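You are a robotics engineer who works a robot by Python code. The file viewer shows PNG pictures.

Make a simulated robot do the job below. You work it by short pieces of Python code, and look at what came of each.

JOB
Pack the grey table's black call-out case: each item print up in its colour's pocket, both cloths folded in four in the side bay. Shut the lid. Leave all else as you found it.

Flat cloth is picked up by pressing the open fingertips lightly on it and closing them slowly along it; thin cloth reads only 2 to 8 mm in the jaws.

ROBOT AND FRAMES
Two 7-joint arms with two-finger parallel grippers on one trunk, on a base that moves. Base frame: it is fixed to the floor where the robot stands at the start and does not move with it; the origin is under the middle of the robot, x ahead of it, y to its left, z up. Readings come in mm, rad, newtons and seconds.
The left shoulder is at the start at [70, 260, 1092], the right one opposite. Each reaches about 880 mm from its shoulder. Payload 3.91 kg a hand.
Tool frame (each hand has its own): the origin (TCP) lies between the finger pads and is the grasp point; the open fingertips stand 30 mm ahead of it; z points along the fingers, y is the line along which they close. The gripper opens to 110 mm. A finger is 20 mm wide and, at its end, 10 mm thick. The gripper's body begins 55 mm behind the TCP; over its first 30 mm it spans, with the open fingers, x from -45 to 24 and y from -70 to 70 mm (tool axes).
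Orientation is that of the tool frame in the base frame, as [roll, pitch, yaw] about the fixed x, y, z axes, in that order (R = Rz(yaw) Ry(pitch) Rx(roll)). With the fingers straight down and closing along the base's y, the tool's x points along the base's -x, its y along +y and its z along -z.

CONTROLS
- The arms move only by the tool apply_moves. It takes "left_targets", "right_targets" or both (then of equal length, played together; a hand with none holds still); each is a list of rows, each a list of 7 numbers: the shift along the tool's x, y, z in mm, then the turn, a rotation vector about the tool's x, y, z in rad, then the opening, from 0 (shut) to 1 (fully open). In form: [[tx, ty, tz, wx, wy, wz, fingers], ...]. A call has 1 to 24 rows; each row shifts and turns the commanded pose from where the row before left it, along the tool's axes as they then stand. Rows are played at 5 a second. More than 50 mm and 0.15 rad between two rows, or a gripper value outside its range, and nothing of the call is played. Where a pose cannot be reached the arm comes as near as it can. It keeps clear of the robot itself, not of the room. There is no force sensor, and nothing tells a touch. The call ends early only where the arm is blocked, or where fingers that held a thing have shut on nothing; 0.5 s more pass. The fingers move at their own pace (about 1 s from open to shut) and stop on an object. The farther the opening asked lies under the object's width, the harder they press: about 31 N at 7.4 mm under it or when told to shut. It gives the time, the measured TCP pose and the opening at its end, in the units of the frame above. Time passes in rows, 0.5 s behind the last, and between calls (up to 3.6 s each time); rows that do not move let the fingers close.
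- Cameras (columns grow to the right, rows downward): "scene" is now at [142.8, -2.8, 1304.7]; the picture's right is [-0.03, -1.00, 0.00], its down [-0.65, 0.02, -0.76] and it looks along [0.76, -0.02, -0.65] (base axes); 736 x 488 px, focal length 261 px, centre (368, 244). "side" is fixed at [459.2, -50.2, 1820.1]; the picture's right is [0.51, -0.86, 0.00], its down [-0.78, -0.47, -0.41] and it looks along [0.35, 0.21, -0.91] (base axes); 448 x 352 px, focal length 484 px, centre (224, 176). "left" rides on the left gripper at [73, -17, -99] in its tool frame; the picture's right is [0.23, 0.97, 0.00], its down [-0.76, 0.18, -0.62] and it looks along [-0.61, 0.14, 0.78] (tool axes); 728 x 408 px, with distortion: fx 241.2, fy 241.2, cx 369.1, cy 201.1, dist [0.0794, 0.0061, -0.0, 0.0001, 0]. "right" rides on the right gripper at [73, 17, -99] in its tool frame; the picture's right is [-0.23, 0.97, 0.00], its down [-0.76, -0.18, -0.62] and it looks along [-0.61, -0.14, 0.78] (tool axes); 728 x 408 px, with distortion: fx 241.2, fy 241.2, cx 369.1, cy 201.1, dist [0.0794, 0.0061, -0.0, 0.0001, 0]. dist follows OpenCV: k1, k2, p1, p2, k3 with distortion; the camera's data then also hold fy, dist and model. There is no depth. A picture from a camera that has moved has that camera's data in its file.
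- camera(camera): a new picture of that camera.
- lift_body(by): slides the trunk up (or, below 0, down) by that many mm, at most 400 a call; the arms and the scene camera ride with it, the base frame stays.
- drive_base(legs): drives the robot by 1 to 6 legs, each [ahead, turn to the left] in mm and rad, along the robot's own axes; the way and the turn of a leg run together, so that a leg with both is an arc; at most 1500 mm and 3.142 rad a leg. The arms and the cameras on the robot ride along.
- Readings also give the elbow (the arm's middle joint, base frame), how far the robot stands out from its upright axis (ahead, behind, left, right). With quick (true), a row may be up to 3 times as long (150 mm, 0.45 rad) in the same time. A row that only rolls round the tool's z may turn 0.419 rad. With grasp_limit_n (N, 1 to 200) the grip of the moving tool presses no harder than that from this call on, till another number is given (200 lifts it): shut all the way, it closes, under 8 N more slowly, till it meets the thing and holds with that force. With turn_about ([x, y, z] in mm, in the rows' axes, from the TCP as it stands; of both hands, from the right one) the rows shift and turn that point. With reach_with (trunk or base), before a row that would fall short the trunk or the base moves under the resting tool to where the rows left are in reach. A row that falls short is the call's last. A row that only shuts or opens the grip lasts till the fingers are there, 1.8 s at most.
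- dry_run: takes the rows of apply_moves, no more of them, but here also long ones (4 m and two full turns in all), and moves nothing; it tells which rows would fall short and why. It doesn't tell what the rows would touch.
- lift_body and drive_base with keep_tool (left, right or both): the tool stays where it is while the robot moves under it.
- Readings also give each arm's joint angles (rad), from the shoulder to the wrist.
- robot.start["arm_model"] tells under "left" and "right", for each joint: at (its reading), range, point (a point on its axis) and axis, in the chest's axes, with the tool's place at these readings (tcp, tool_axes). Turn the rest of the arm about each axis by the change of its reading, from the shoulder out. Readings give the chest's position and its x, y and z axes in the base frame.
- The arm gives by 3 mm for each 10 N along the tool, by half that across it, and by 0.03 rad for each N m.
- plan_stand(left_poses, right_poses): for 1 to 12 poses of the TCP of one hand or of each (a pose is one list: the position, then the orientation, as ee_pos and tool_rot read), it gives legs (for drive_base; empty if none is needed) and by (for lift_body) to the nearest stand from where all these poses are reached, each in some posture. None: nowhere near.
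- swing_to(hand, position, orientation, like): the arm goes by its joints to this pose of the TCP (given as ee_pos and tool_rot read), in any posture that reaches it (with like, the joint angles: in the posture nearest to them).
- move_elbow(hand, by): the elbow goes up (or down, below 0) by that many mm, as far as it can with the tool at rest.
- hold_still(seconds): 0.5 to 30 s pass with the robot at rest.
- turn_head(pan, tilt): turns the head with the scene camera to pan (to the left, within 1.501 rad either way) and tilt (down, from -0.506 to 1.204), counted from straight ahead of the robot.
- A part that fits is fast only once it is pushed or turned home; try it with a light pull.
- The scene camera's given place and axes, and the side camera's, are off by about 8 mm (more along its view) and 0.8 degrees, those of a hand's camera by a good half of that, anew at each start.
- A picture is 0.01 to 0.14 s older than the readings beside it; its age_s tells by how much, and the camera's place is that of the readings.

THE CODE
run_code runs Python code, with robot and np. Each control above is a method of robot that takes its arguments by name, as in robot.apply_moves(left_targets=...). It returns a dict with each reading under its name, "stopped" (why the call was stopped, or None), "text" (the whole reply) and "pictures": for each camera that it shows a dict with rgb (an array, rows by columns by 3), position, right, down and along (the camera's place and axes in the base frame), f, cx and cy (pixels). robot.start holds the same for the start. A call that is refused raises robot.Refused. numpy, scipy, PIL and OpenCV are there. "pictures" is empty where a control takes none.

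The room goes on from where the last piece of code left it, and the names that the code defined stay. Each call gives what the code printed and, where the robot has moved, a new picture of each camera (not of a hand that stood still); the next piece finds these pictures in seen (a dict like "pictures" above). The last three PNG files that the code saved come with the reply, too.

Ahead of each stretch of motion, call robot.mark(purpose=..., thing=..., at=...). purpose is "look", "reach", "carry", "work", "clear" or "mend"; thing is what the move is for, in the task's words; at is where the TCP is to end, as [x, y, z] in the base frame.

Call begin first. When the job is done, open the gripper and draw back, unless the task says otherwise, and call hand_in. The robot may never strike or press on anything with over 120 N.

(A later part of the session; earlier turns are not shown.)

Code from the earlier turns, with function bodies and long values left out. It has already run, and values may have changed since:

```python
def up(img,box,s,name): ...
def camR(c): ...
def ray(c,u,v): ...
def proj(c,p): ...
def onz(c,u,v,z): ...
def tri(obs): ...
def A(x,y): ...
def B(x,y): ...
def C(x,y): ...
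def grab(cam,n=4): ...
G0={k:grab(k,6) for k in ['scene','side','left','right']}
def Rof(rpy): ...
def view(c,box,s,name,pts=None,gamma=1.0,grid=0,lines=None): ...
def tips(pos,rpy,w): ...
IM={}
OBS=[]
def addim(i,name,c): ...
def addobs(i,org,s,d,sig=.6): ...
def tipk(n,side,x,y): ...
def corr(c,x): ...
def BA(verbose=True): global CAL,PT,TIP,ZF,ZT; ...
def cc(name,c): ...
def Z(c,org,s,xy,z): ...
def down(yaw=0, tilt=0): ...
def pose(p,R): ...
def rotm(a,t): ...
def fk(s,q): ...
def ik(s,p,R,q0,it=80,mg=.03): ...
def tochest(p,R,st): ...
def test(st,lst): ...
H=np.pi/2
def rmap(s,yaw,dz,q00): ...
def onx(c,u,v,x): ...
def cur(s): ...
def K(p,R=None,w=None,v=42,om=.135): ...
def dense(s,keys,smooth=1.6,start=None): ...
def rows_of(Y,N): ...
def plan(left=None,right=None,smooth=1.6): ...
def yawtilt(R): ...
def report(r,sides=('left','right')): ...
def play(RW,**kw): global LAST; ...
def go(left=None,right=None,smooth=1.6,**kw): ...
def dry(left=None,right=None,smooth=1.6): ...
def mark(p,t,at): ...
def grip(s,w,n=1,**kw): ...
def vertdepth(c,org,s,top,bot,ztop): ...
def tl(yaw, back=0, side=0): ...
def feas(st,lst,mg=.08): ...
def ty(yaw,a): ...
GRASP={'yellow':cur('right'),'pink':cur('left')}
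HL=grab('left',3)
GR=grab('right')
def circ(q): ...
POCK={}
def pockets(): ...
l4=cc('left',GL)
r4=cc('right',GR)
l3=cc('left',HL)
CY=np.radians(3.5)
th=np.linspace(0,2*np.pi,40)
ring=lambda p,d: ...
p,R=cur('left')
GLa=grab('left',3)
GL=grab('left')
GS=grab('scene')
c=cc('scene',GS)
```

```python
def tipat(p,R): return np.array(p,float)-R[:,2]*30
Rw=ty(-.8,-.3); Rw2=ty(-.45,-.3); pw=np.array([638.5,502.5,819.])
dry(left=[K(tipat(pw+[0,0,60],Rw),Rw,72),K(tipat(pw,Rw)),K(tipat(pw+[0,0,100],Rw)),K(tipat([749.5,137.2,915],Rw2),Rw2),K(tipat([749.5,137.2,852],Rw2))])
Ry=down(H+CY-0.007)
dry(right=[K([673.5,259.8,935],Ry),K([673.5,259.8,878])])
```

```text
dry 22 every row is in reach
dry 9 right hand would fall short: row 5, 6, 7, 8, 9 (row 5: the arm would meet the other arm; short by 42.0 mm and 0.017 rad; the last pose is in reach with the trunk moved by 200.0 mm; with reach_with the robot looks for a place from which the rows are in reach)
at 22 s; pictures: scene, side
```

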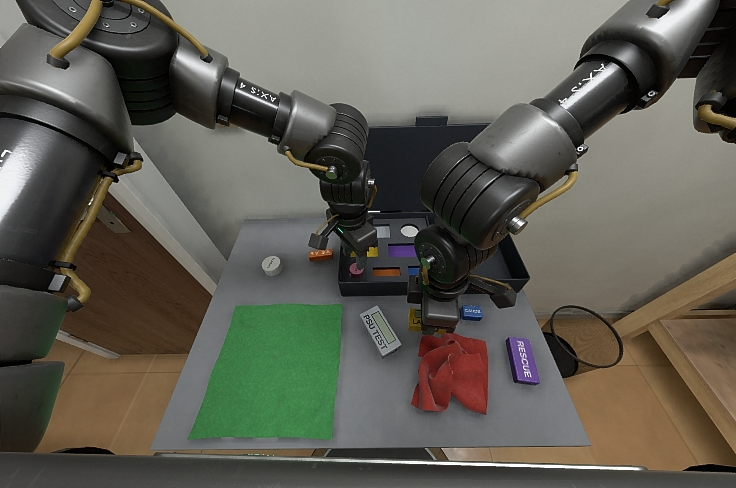

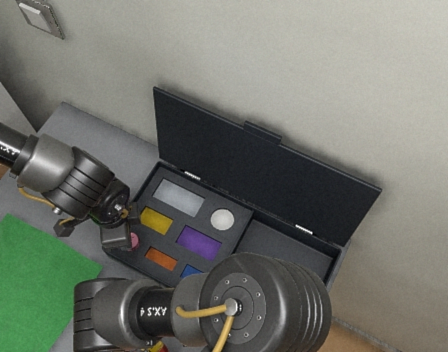

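```python
Ry=down(H+CY)
Lk=[K([615,340,935],v=45),K(tipat(pw+[0,0,85],Rw),Rw,72,v=40),K(tipat(pw+[0,0,45],Rw),v=20)]
Rk=[K([673.5,259.8,935],Ry,v=40),K([673.5,259.8,891.5],v=20)]
r=dry(Lk,Rk)
if 'every row' in r['text']:
    mark("carry","yellow LAN tester (right hand); left hand reaches for the white tin",[673.5,259.8,878])
    go(Lk,Rk,smooth=1.3)
    GL=grab('left');GR=grab('right'); addim('left5','left',GL); addim('right5','right',GR)
    def rect(p,L,W,yaw=None):
        yaw=CY if yaw is None else yaw
        return np.array(p)+np.array([[-W,L,0],[-W,-L,0],[W,-L,0],[W,L,0],[-W,L,0]])/2@rotm([0,0,1],yaw).T
    def pl(c,q,n=8): return proj(c,np.vstack([np.linspace(a,b,n) for a,b in zip(q[:-1],q[1:])]))
    c=cc('right',GR); p,R=cur('right')
    view(GR,(290,60,460,240),6,'a.png',None,.6,10,[pl(c,rect(POCK['yellow'],71,38.5)),pl(c,rect(p-[0,0,42.4],67,35.5))])
    c=cc('left',GL)
    view(GL,(300,60,460,220),6,'b.png',None,.8,10,[proj(c,ring([638.5,502.5,829],47))])
```

```text
dry 11 every row is in reach
left [633.8 508.7 892.1] rpy0 [-0.002, -0.297, -0.802] w 73.3 q [1.81, 0.83, -2.13, 1.93, -0.87, -0.05, 1.8]
right [673.4 260.2 891. ] rpy0 [0.002, 0.0, 1.629] w 35.5 q [1.78, -0.24, -2.17, 1.18, -1.02, 0.42, 1.45]
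t 24.9 stopped None chest [120.4, 202.5, 1191.7]
at 25 s; pictures: scene, right, left, side, a.png, b.png
```

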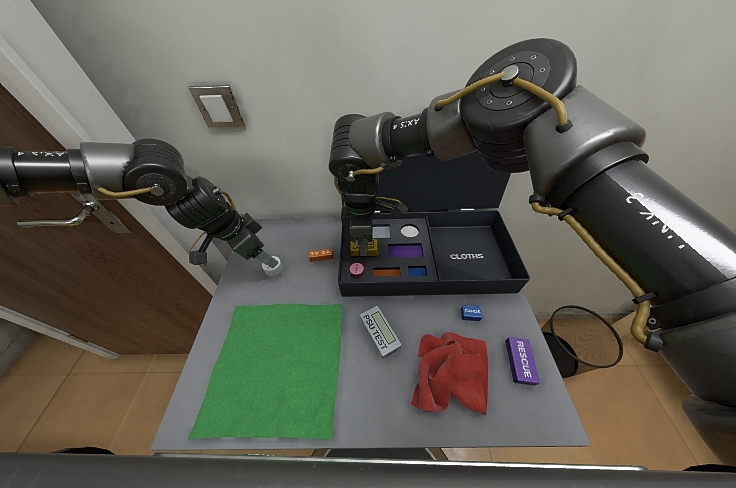

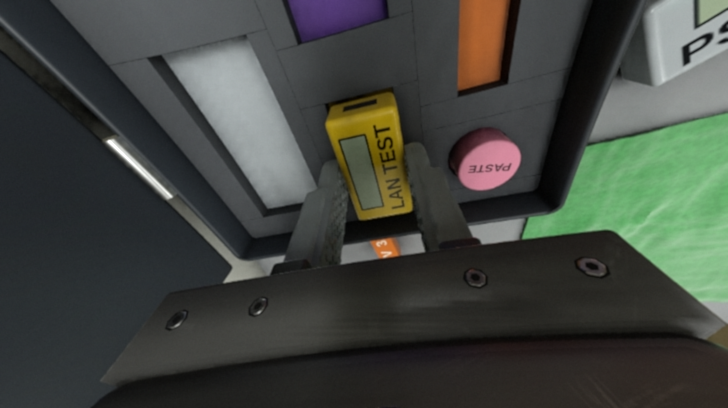

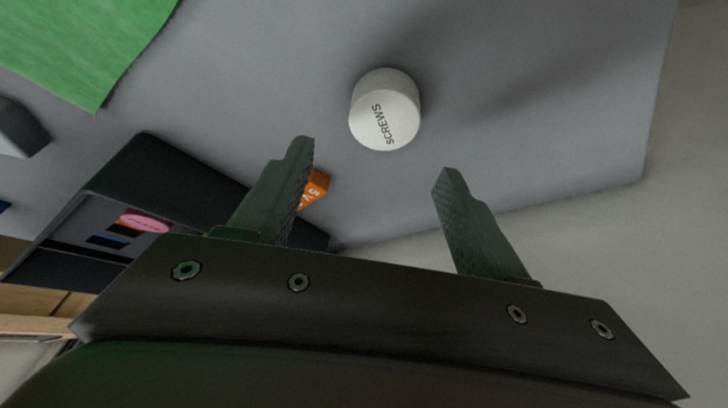

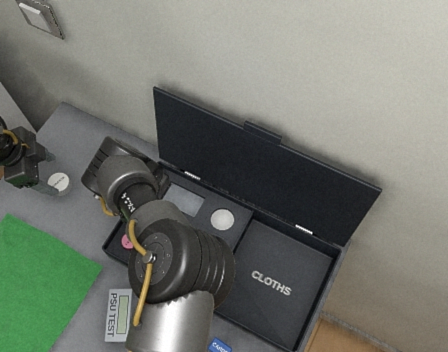

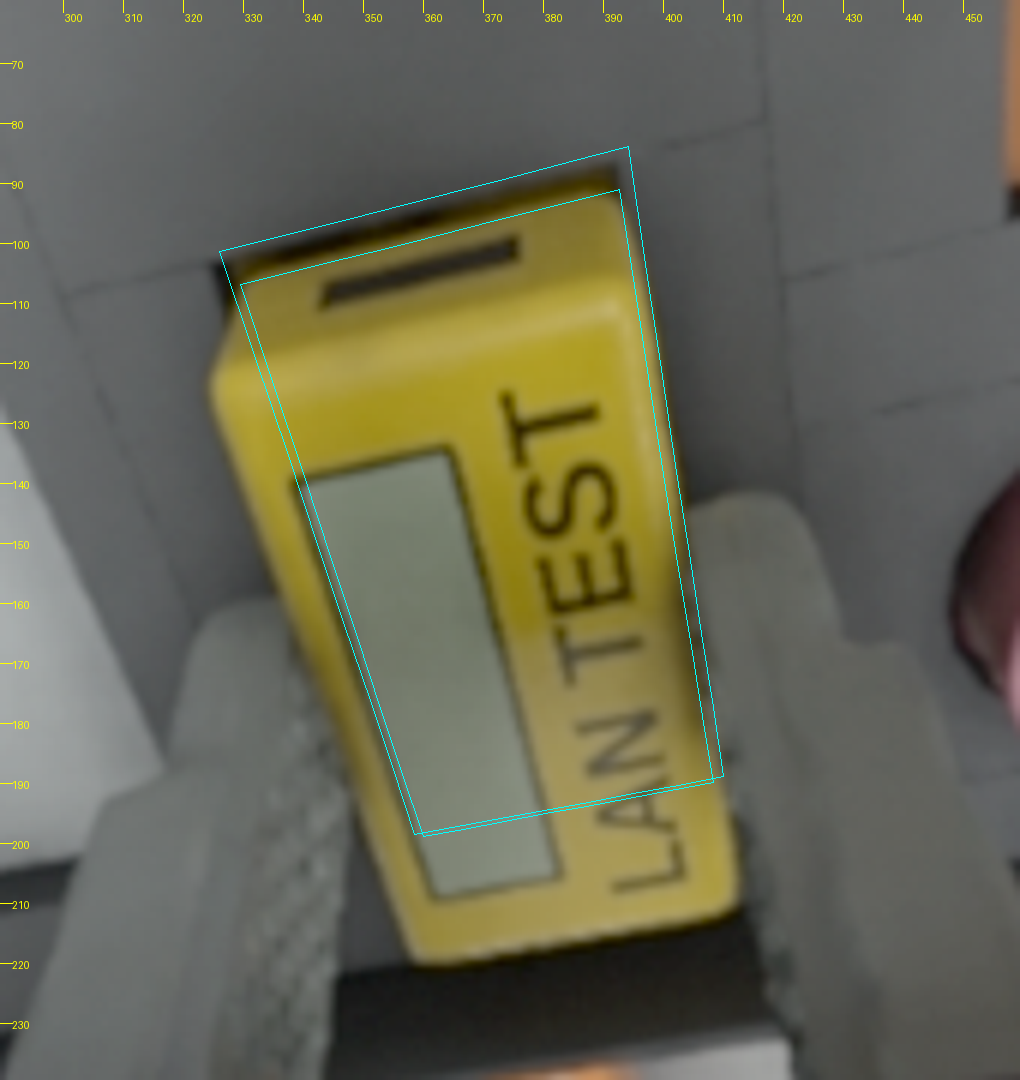

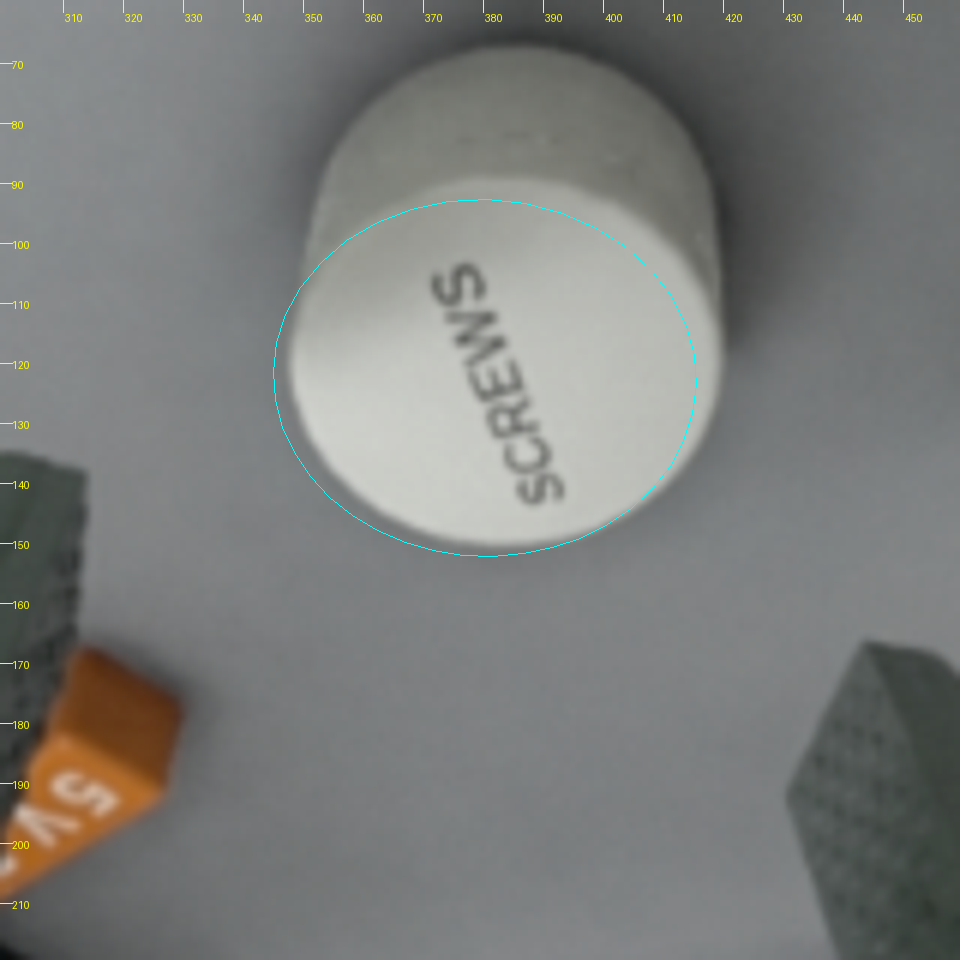

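```python
c=cc('right',GR); p,R=cur('right')
a=[Z(c,(290,60),6,x,ZF) for x in [(210,264),(618,160)]]; b=rect(POCK['yellow'],71,38.5); print(a,b[1:3],'shift',np.mean(a,0)-b[1:3].mean(0))
zt_=p[2]-845.5+826.6
q=np.array([Z(c,(290,60),6,x,zt_) for x in [(206,380),(642,280),(743,908),(420,970)]]); print('item',q,q.mean(0)-p)
c=cc('left',GL)
top=[(290,360),(721,360),(500,176),(510,546),(360,225),(660,232),(350,482),(655,492)]
bot=[(515,46),(400,78),(630,80),(345,140),(695,150)]
for z in (826,828,830,832): print(z,circ([Z(c,(300,60),6,x,z) for x in top]))
for z in (801,803,805): print(z,circ([Z(c,(300,60),6,x,z) for x in bot]), Z(c,(300,60),6,bot[0],z),Z(c,(300,60),6,top[2],829))
addobs('left5',(300,60),6,dict(whitetop=(505,366)),.8)
cs=cc('scene',GS); print(tri([(c,300+505/6-.5,60+366/6-.5),(cs,245+26.1-.5,230+33.4-.5),(cc('side',G0['side']),468/8-.5,160+177/8-.5),(cc('left',G0['left']),170+1076/4-.5,604/4-.5)]))
```

```text
[array([696.1, 226.4, 845.8]), array([657.5, 224. , 845.8])] [[656.4 223.2 845.8]
 [694.9 225.5 845.8]] shift [1.1 0.9 0. ]
item [[693.  227.7 872.1]
 [657.8 225.9 872.1]
 [653.5 291.7 872.1]
 [688.8 294.8 872.1]] [ -0.1  -0.2 -18.9]
826 (array([639.7, 504.4]), np.float64(48.2), np.float64(0.42))
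828 (array([638.4, 505.2]), np.float64(47.5), np.float64(0.42))
830 (array([637.2, 506.1]), np.float64(46.8), np.float64(0.41))
832 (array([635.9, 506.9]), np.float64(46.1), np.float64(0.41))
801 (array([639.8, 504.2]), np.float64(47.8), np.float64(0.26)) [619.4 516.4 801. ] [617.2 517.3 829. ]
803 (array([638.8, 504.9]), np.float64(47.2), np.float64(0.26)) [618.6 517.  803. ] [617.2 517.3 829. ]
805 (array([637.7, 505.7]), np.float64(46.6), np.float64(0.25)) [617.7 517.6 805. ] [617.2 517.3 829. ]
(array([639.3, 505.3, 825.8]), [array([0.6, 1.8]), array([-0.1,  0.4]), array([0.1, 0.2]), array([0.1, 0. ])])
at 25 s; pictures: none, as the robot has not moved
```

```python
pw=np.array([639,504.8,818.5])
mark("carry","yellow LAN tester (right hand); left hand reaches the white tin",[674.6,260.7,878.3])
go([K(tipat(pw,Rw),Rw,v=16)],[K([674.6,260.7,888],Ry,v=3),K([674.6,260.7,878.3],v=5)],smooth=1.0)
GL=grab('left',3);GR=grab('right',3)
c=cc('right',GR)
view(GR,(290,60,460,240),5,'a.png',None,.6,10,[pl(c,rect(POCK['yellow']+[1.1,.9,0],71,38.5))])
view(GL,(300,80,470,230),5,'b.png',None,.8,10)
```

```text
left [632.5 510.7 847.4] rpy0 [0.004, -0.302, -0.803] w 73.3 q [1.7, 0.82, -2.14, 1.89, -0.79, -0.12, 1.74]
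right [674.8 260.3 879.4] rpy0 [-0.0, 0.0, 1.638] w 35.5 q [1.73, -0.23, -2.13, 1.14, -1.07, 0.38, 1.4]
t 26.2 stopped None chest [120.3, 202.6, 1191.7]
at 26 s; pictures: scene, right, left, side, a.png, b.png
```

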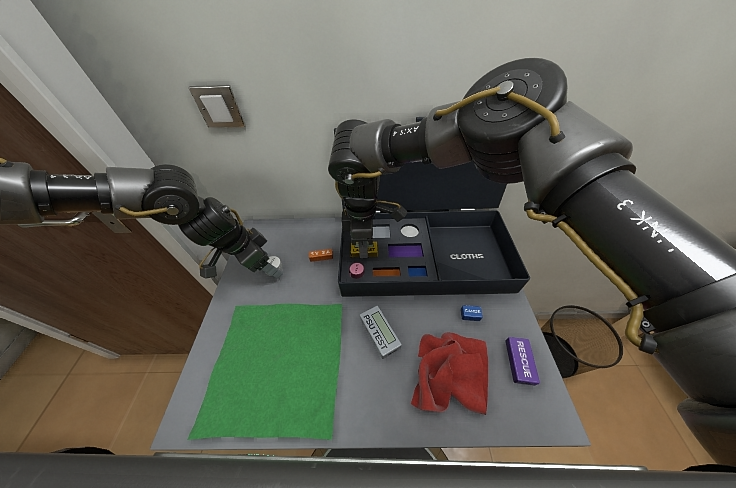

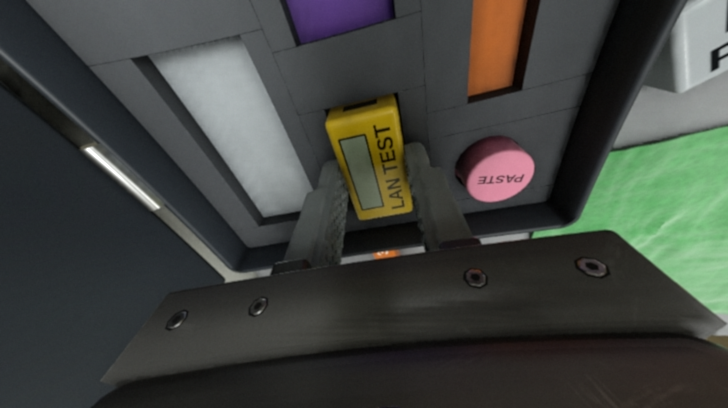

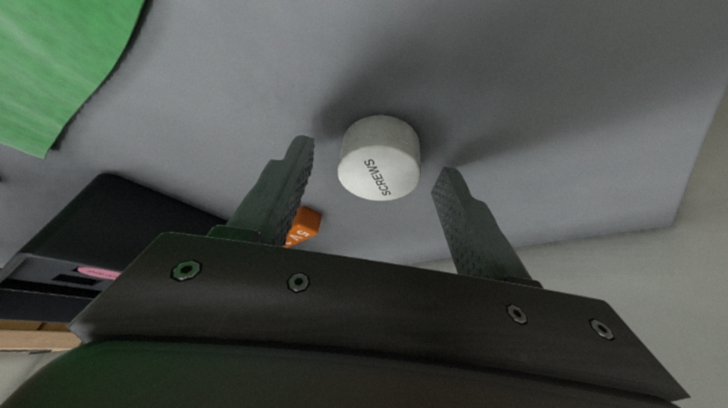

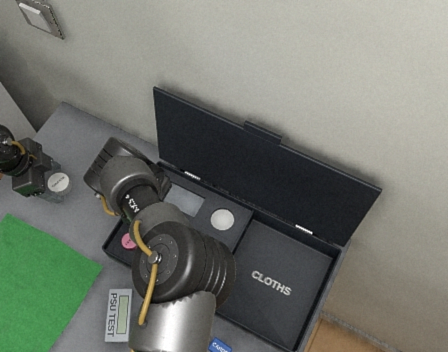

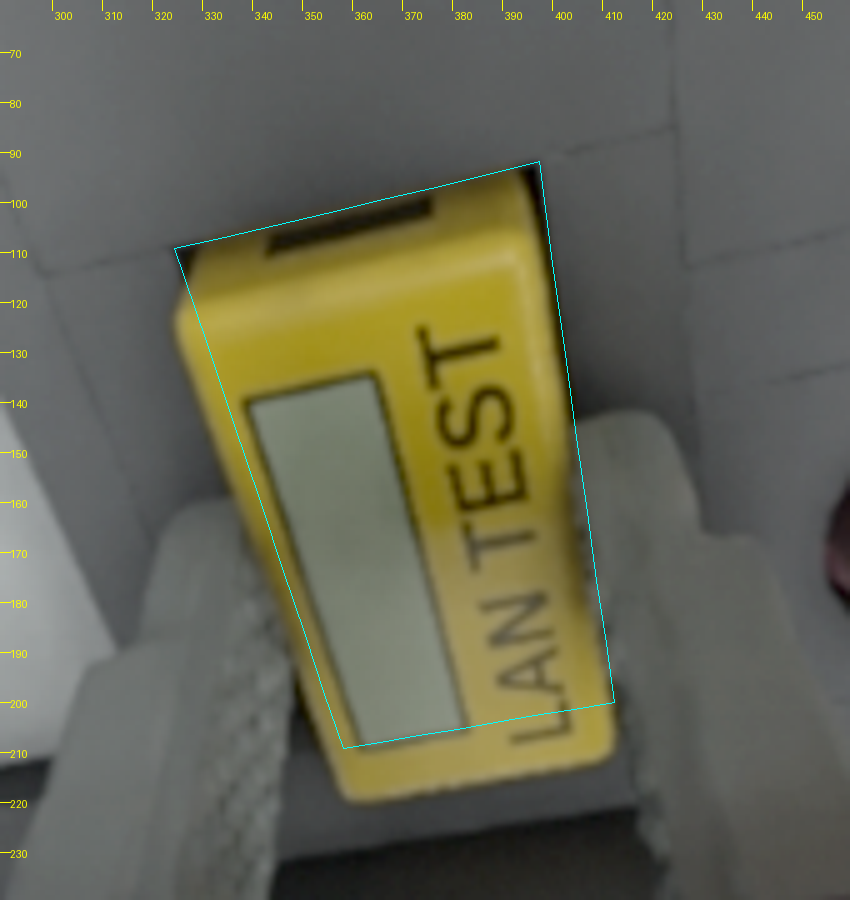

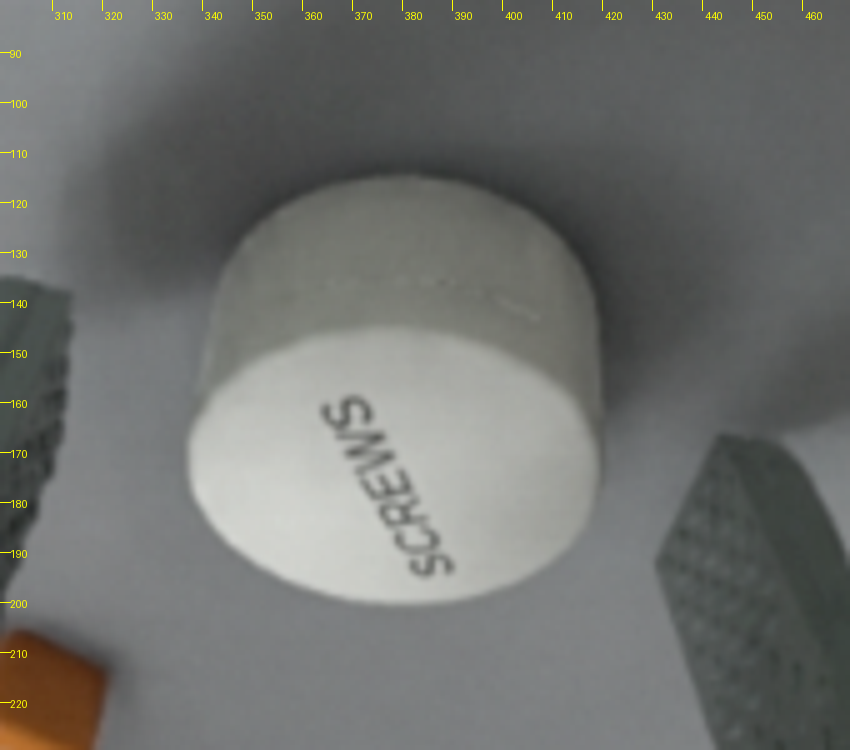

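```python
c=cc('left',GL)
for z in (826,828): print(z,circ([Z(c,(300,80),5,x,z) for x in [(188,460),(600,475),(395,326),(395,606),(250,365),(540,375),(250,560),(550,560)]]))
for z in (801,803,805): print(z,circ([Z(c,(300,80),5,x,z) for x in [(405,174),(300,197),(510,202),(240,245),(575,260)]]))
mark("clear","yellow LAN tester (right hand); left hand grips the white tin",[674.6,260.7,925])
play({'left':[[0,0,0,0,0,0,34/110]],'right':[[0,0,0,0,0,0,44/110]]},grasp_limit_n=12)
GRASP['white']=cur('left'); HL=grab('left',3)
r1=cc('right',IM['right1'][1])
q=np.array([Z(r1,(195,60),5,x,824.5) for x in [(70,508),(582,408),(216,703)]]); print('purple',q,(q[1]+q[2])/2,np.degrees(np.arctan2(*(q[0]-q[1])[[1,0]])),np.linalg.norm(q[0]-q[1]),np.linalg.norm(q[0]-q[2]))
Rp=ty(np.pi-.08,-.25); pp=np.array([426.5,-75,818.])
Rk=[K([674.6,260.7,925],v=30),K([600,120,945],v=48),K(tipat(pp+[0,0,90],Rp),Rp,64,v=48),K(tipat(pp+[0,0,45],Rp),v=20)]
Lk=[K(tipat(pw+[0,0,105],Rw),v=28),K(tipat([720,300,923],Rw2),Rw2,v=36),K(tipat([749.5,137.2,915],Rw2),v=36),K(tipat([749.5,137.2,864.5],Rw2),v=20)]
r=dry(Lk,Rk+[K(tipat(pp,Rp))])
```

```text
826 (array([640.5, 503.5]), np.float64(48.6), np.float64(0.59))
828 (array([638.5, 504.8]), np.float64(47.5), np.float64(0.58))
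801 (array([640.4, 503.6]), np.float64(48.1), np.float64(0.08))
803 (array([638.9, 504.7]), np.float64(47.3), np.float64(0.08))
805 (array([637.4, 505.7]), np.float64(46.4), np.float64(0.08))
left [632.8 510.8 847.4] rpy0 [0.002, -0.304, -0.803] w 47.2 q [1.7, 0.82, -2.14, 1.89, -0.8, -0.11, 1.74]
right [675.1 260.5 879.1] rpy0 [0.002, 0.0, 1.638] w 44.5 q [1.73, -0.24, -2.13, 1.14, -1.07, 0.38, 1.4]
t 28.0 stopped None chest [120.3, 202.7, 1191.7]
purple [[465.1 -99.1 824.5]
 [381.7 -92.9 824.5]
 [468.1 -59.3 824.5]] [424.9 -76.1 824.5] -4.262055409619116 83.58995735502089 39.88135922197556
dry 21 every row is in reach
at 28 s; pictures: scene, right, left, side
```

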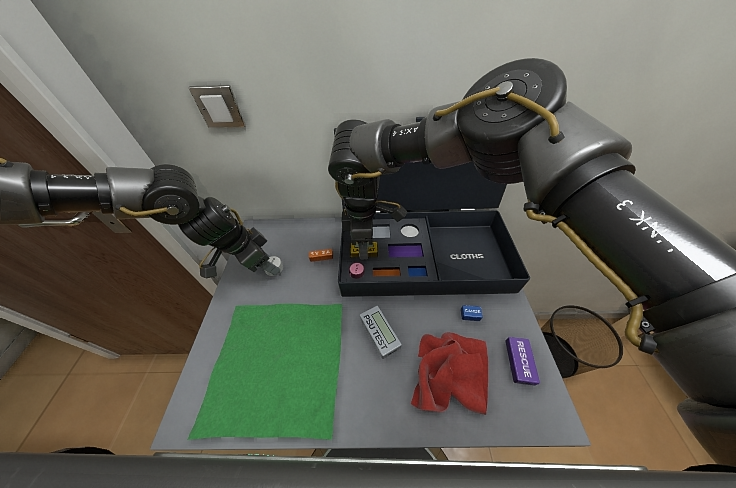

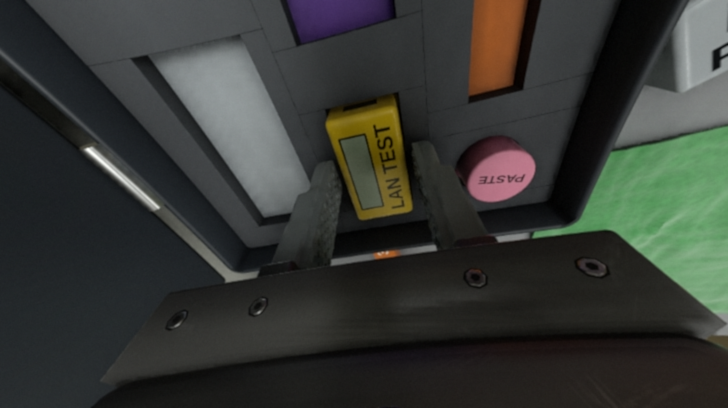

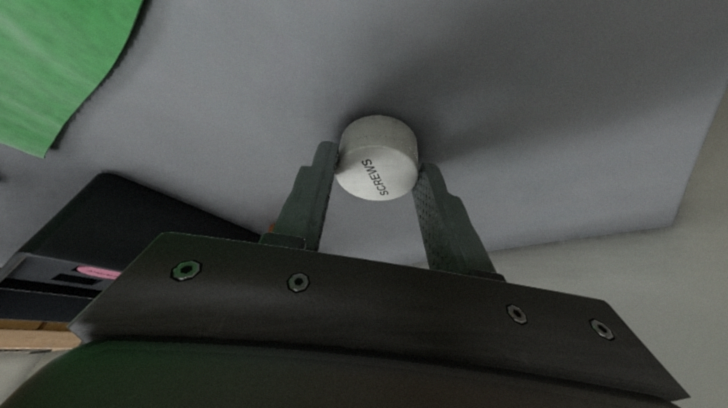

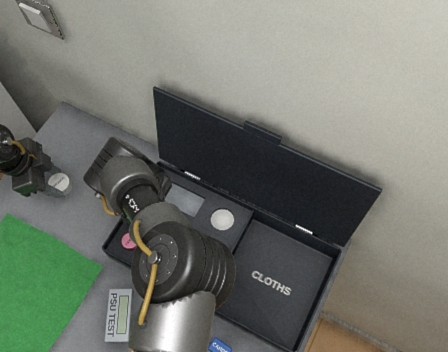

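```python
pp=np.array([425.3,-75.8,817.]); Rp=ty(np.pi-.075,-.25)
Rk=[K([674.8,260.5,925],v=30),K([600,120,945],v=48),K(tipat(pp+[0,0,90],Rp),Rp,64,v=48),K(tipat(pp+[0,0,45],Rp),v=20)]
mark("carry","white tin (left hand); right hand reaches for the purple drive",tipat([749.5,137.2,851.5],Rw2))
go(Lk,Rk,smooth=1.3)
GL=grab('left');GR=grab('right'); addim('left6','left',GL); addim('right6','right',GR)
c=cc('left',GL); p,R=cur('left'); tip=p+R[:,2]*30
view(GL,(300,80,470,230),6,'a.png',None,.6,10,[proj(c,ring([749.5,137.2,ZF],50.9)),proj(c,ring(tip-[0,0,15.7],47.3)),proj(c,ring(tip+[0,0,9.3],47.3))])
c=cc('right',GR)
view(GR,(280,30,460,220),6,'b.png',None,.7,10,[pl(c,rect([425.3,-75.8,824.5],84.5,41,H-.075))])
```

```text
left [740.5 141.3 892.6] rpy0 [0.002, -0.298, -0.454] w 47.2 q [1.68, -0.22, -2.02, 1.05, -1.0, 0.09, 2.44]
right [431.  -75.9 889.5] rpy0 [0.002, -0.248, 3.063] w 63.4 q [1.84, 0.77, -2.19, 2.45, -1.11, 0.05, 0.11]
t 32.5 stopped None chest [120.4, 202.5, 1191.3]
at 33 s; pictures: scene, right, left, side, a.png, b.png
```

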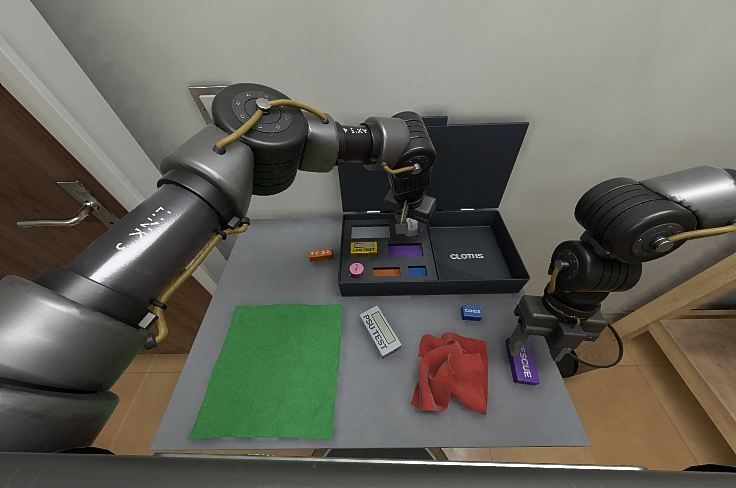

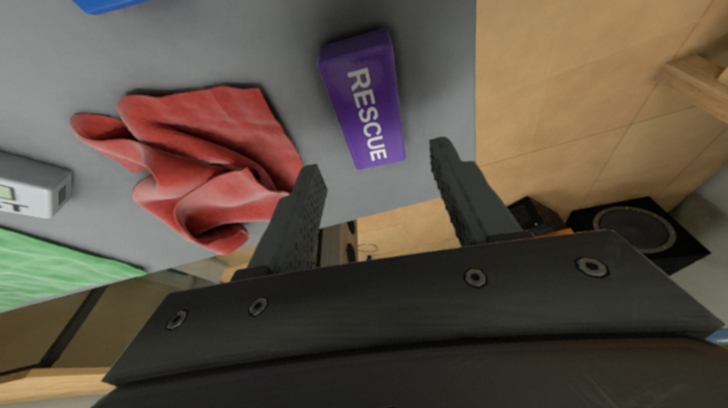

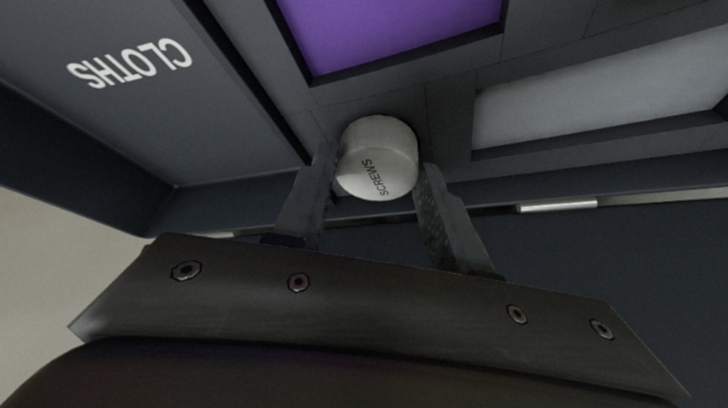

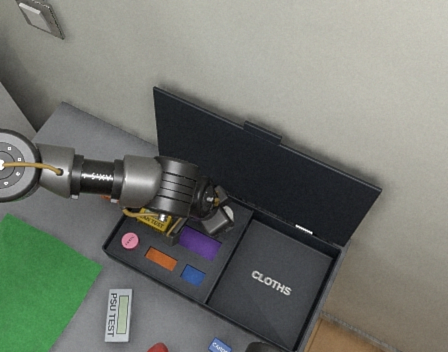

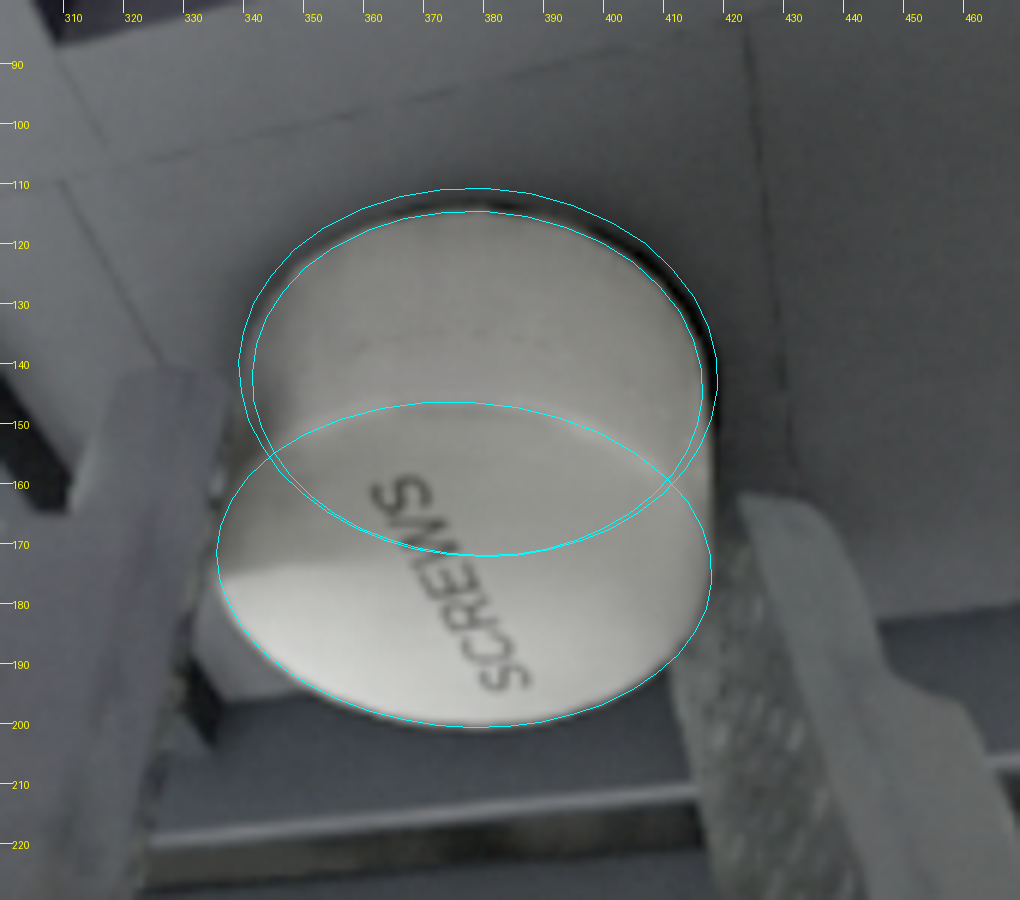

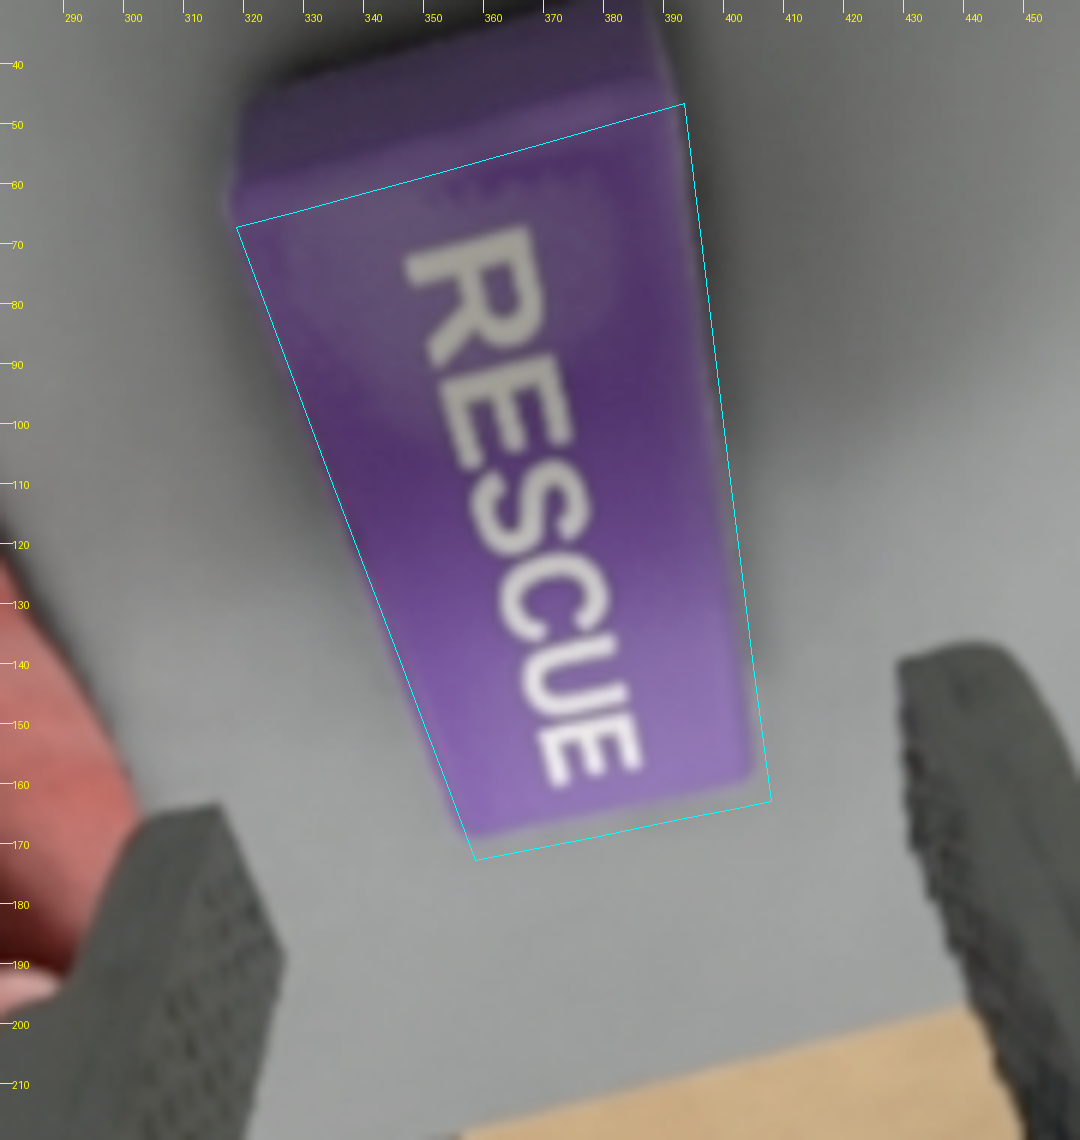

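```python
c=cc('right',GR)
o=[(cc(IM[i][0],IM[i][1]),u,v) for i,n,u,v,s in OBS if n=='Rt' and i!='scene0']+[(c,280+527/6-.5,30+225/6-.5)]
print(tri(o))
for z in (822,823.5):
    q=np.array([Z(c,(280,30),6,x,z) for x in [(228,205),(675,85),(758,779),(465,843)]]); print(z,q,q.mean(0),np.degrees(np.arctan2(*(q[0]+q[1]-q[2]-q[3])[[1,0]])))
print([Z(c,(280,30),6,x,804) for x in [(245,100),(560,8)]])
c=cc('left',GL)
print([np.linalg.norm(Z(c,(300,80),6,x,ZF)[:2]-[749.5,137.2]).round(1) for x in [(480,198),(640,248),(712,350),(330,228)]])
```

```text
(array([460.4, -84. , 824. ]), [array([-0.5,  0.3]), array([ 0.7, -0.4]), array([0.9, 0.6])])
822 [[469.9 -58.  822. ]
 [466.5 -99.  822. ]
 [383.8 -92.1 822. ]
 [386.1 -51.2 822. ]] [426.6 -75.1 822. ] -4.7060050463444965
823.5 [[470.5 -58.4 823.5]
 [467.1 -98.9 823.5]
 [385.3 -92.1 823.5]
 [387.5 -51.7 823.5]] [427.6 -75.3 823.5] -4.706005046344494
[array([471. , -59.2, 804. ]), array([468.7, -90.4, 804. ])]
[np.float64(24.5), np.float64(24.8), np.float64(25.2), np.float64(25.2)]
at 33 s; pictures: none, as the robot has not moved
```

```python
pp=np.array([427,-75.2,816.7]); Rp=ty(np.pi-.082,-.25); tw=np.array([750.2,137.0,851.7])
mark("carry","white tin (left hand); right hand reaches the purple drive",tipat(tw,Rw2))
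go([K(tipat(tw+[0,0,10],Rw2),Rw2,v=3),K(tipat(tw,Rw2),v=5)],[K(tipat(pp,Rp),Rp,v=16)],smooth=1.0)
GL=grab('left',3);GR=grab('right',3)
c=cc('left',GL); p,R=cur('left'); print(p+R[:,2]*30)
view(GL,(300,80,470,230),5,'a.png',None,.6,10,[proj(c,ring([750.2,137,ZF],50.9))])
c=cc('right',GR); p,R=cur('right'); print(p+R[:,2]*30)
view(GR,(280,60,460,240),5,'b.png',None,.7,10,[pl(c,rect([427,-75.2,822.5],85,41,H-.082))])
```

```text
left [742.6 140.8 880.5] rpy0 [-0.007, -0.3, -0.444] w 47.0 q [1.65, -0.22, -2.02, 1.03, -0.99, 0.08, 2.43]
right [434.8 -75.6 845.9] rpy0 [0.002, -0.248, 3.063] w 63.4 q [1.68, 0.77, -2.15, 2.37, -1.13, -0.05, 0.04]
t 33.8 stopped None chest [120.3, 202.3, 1190.8]
[750.5 136.8 851.8]
[427.5 -75.1 816.8]
at 34 s; pictures: scene, right, left, side, a.png, b.png
```

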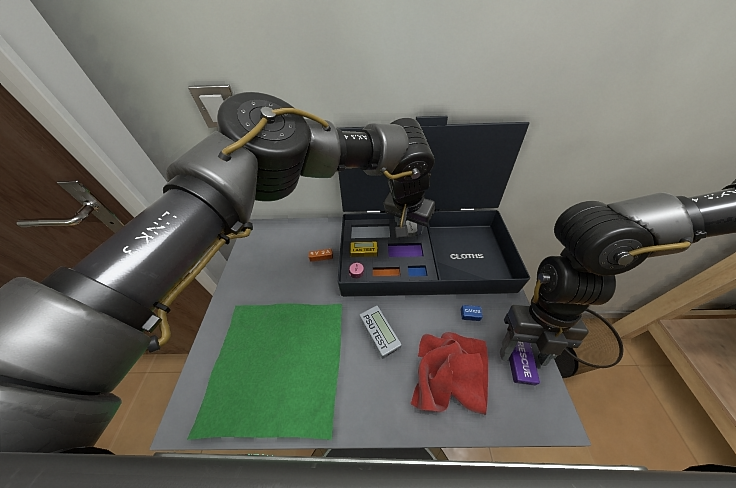

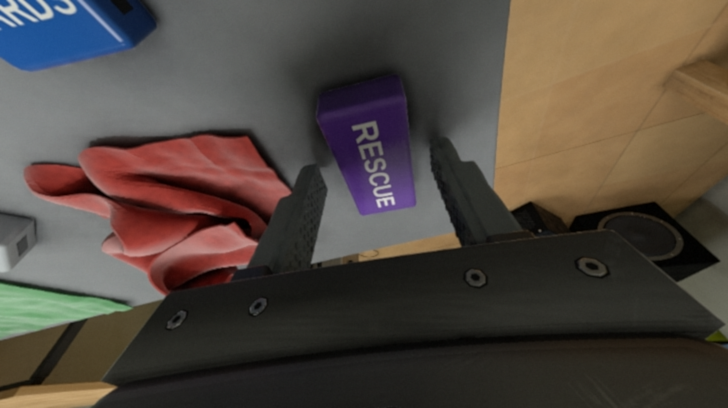

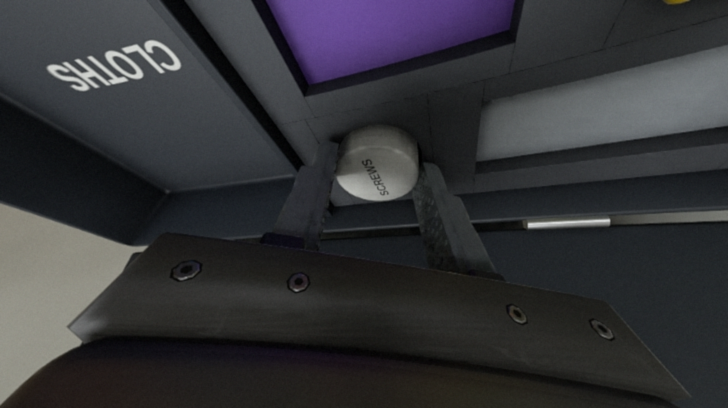

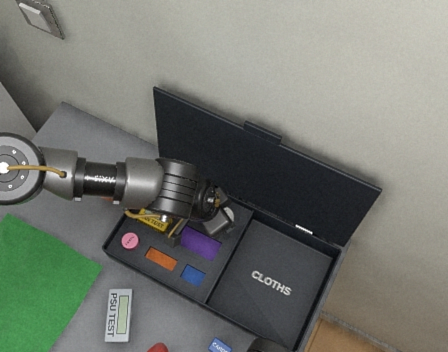

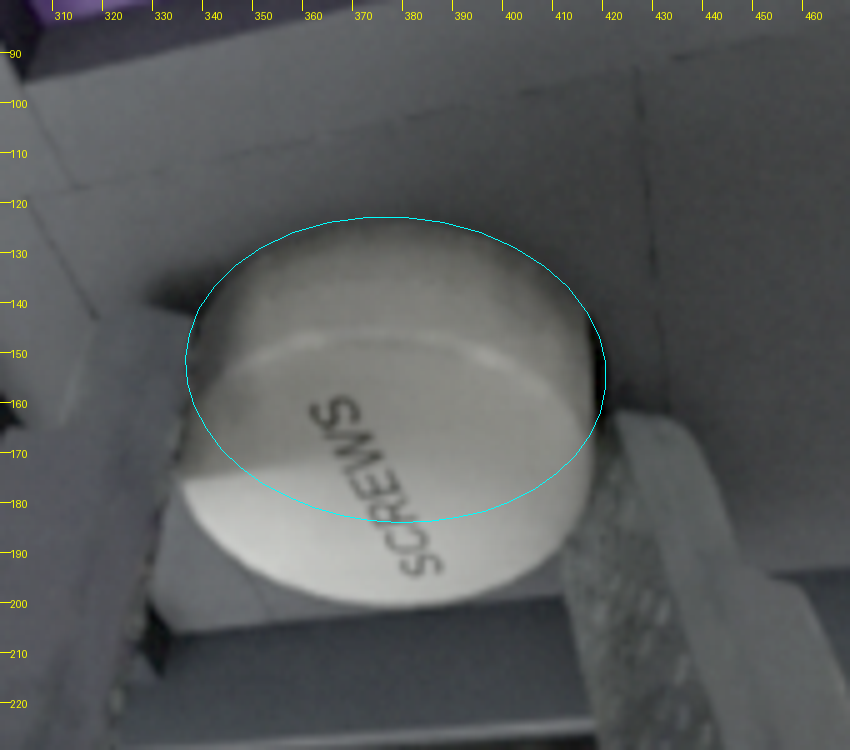

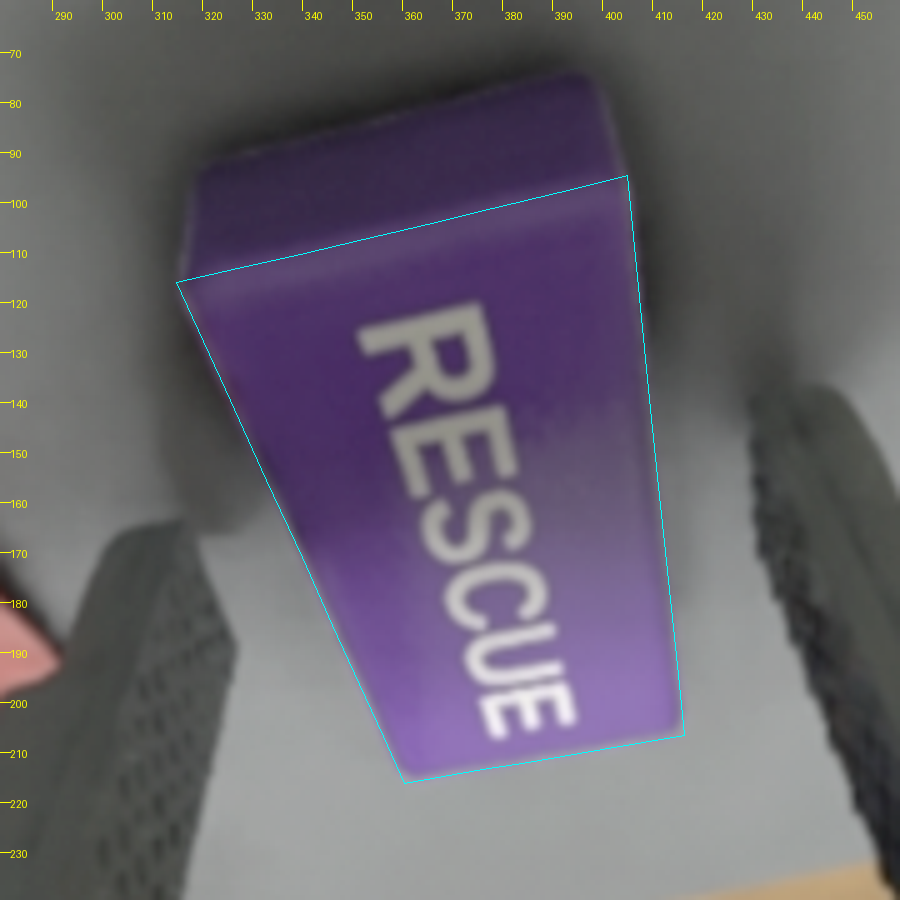

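```python
mark("clear","white tin (left hand); right hand grips the purple drive",[735,160,935])
play({'left':[[0,0,0,0,0,0,56/110]],'right':[[0,0,0,0,0,0,28/110]]},grasp_limit_n=14)
GRASP['purple']=cur('right'); HR=grab('right',3)
cs=cc('scene',GS)
for z in (821,824,827):
    q=np.array([Z(cs,(245,230),10,x,z) for x in [(638,213),(870,190),(878,248),(645,272)]]); print(z,q.mean(0),q[2],q[3])
print([Z(cs,(245,230),10,x,803) for x in [(876,287),(655,316)]])
l4=cc('left',IM['left4'][1])
for z in (821,824,827):
    q=np.array([Z(l4,(0,0),2,x,z) for x in [(836,297),(961,224),(981,262),(855,334)]]); print(z,q.mean(0),np.degrees(np.arctan2(-(q[2]-q[3])[0],(q[2]-q[3])[1])))
```

```text
left [742.7 140.6 880.4] rpy0 [-0.007, -0.3, -0.444] w 56.0 q [1.65, -0.22, -2.02, 1.03, -0.99, 0.08, 2.43]
right [434.9 -75.8 846.1] rpy0 [0.004, -0.248, 3.062] w 41.6 q [1.68, 0.77, -2.15, 2.37, -1.14, -0.05, 0.04]
t 35.6 stopped None chest [120.3, 202.2, 1190.8]
821 [682.7 380.8 821. ] [677.7 347.  821. ] [667.7 409.1 821. ]
824 [680.4 379.9 824. ] [675.4 346.3 824. ] [665.4 408.  824. ]
827 [678.1 379.  827. ] [673.1 345.6 827. ] [663.2 407.  827. ]
[array([677.8, 350. , 803. ]), array([666.1, 409.6, 803. ])]
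821 [679.4 381.2 821. ] 11.335694348627374
824 [677.7 380.8 824. ] 11.335694348627493
827 [676.  380.4 827. ] 11.33569434862742
at 36 s; pictures: scene, right, left, side
```

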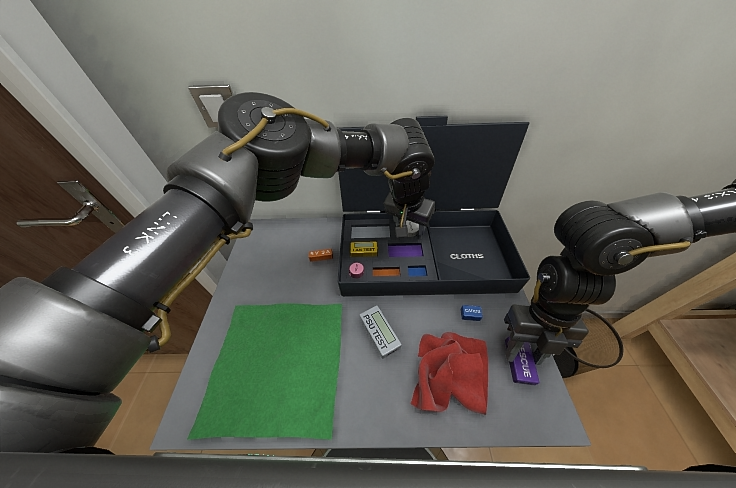

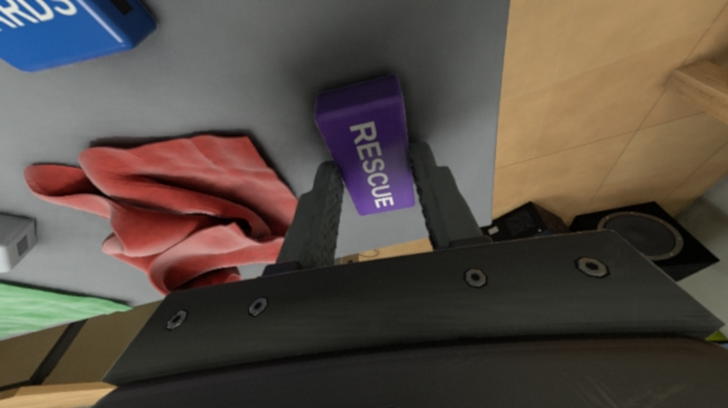

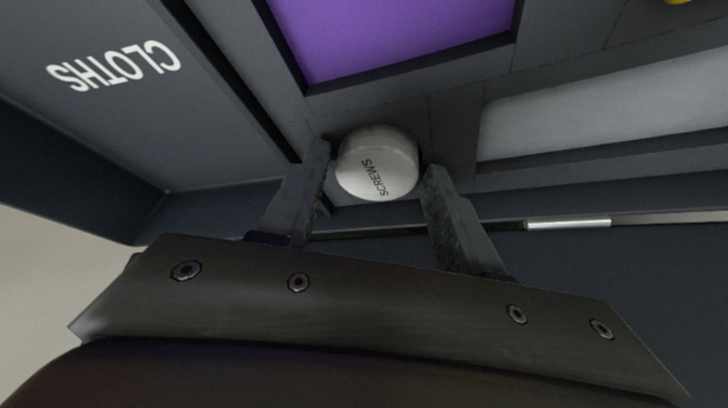

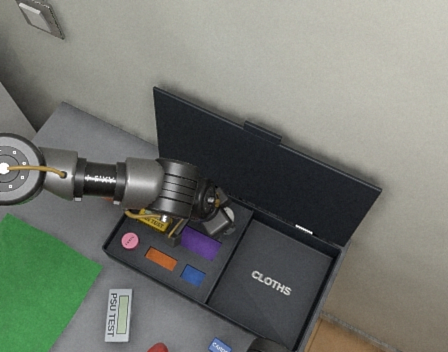

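```python
po=np.array([679,380.6,815.5]); Ro=down(-H+.197)
Lk=[K(tipat([748,138,895],Rw2),v=28),K([690,330,940],v=45),K(tipat(po+[0,0,85],Ro),Ro,46,v=40),K(tipat(po+[0,0,45],Ro),v=20)]
Rp2=ty(H+CY,-.25); tp=np.array([680.6,152.6,849.8])
Rk=[K(tipat(pp+[5,0,70],Rp),v=28),K(tipat([560,10,912],Rp),ty(2.3,-.25),v=42),K(tipat(tp+[0,0,55],Rp2),Rp2,v=42),K(tipat(tp+[0,0,13],Rp2),v=18)]
r=dry(Lk+[K(tipat(po,Ro))],Rk+[K(tipat(tp,Rp2))])
if 'every row' in r['text']:
    mark("carry","purple drive (right hand); left hand reaches for the orange adapter",tipat(tp,Rp2))
    go(Lk,Rk,smooth=1.3)
    GL=grab('left');GR=grab('right'); addim('left7','left',GL); addim('right7','right',GR)
    c=cc('right',GR); p,R=cur('right'); tip=p+R[:,2]*30; print(tip)
    view(GR,(280,50,460,240),6,'a.png',None,.6,10,[pl(c,rect(POCK['purple']+[1,.9,0],88,44.6)),pl(c,rect(tip+[0,.5,-14],85,41.5)),pl(c,rect(tip+[0,.5,5.5],85,41.5))])
    c=cc('left',GL)
    view(GL,(300,50,460,220),6,'b.png',None,.8,10,[pl(c,rect([679,380.6,823],63,21,.197))])
```

```text
dry 18 every row is in reach
left [679.2 380.9 891.4] rpy0 [0.004, -0.002, -1.377] w 46.1 q [1.83, 0.25, -2.2, 1.57, -1.0, 0.25, 1.47]
right [681.7 144.9 893.7] rpy0 [0.002, -0.255, 1.629] w 41.6 q [1.66, 0.28, -1.9, 1.52, -1.03, 0.19, 1.25]
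t 39.5 stopped None chest [120.3, 202.3, 1191.8]
[681.2 152.5 864.7]
at 40 s; pictures: scene, right, left, side, a.png, b.png
```

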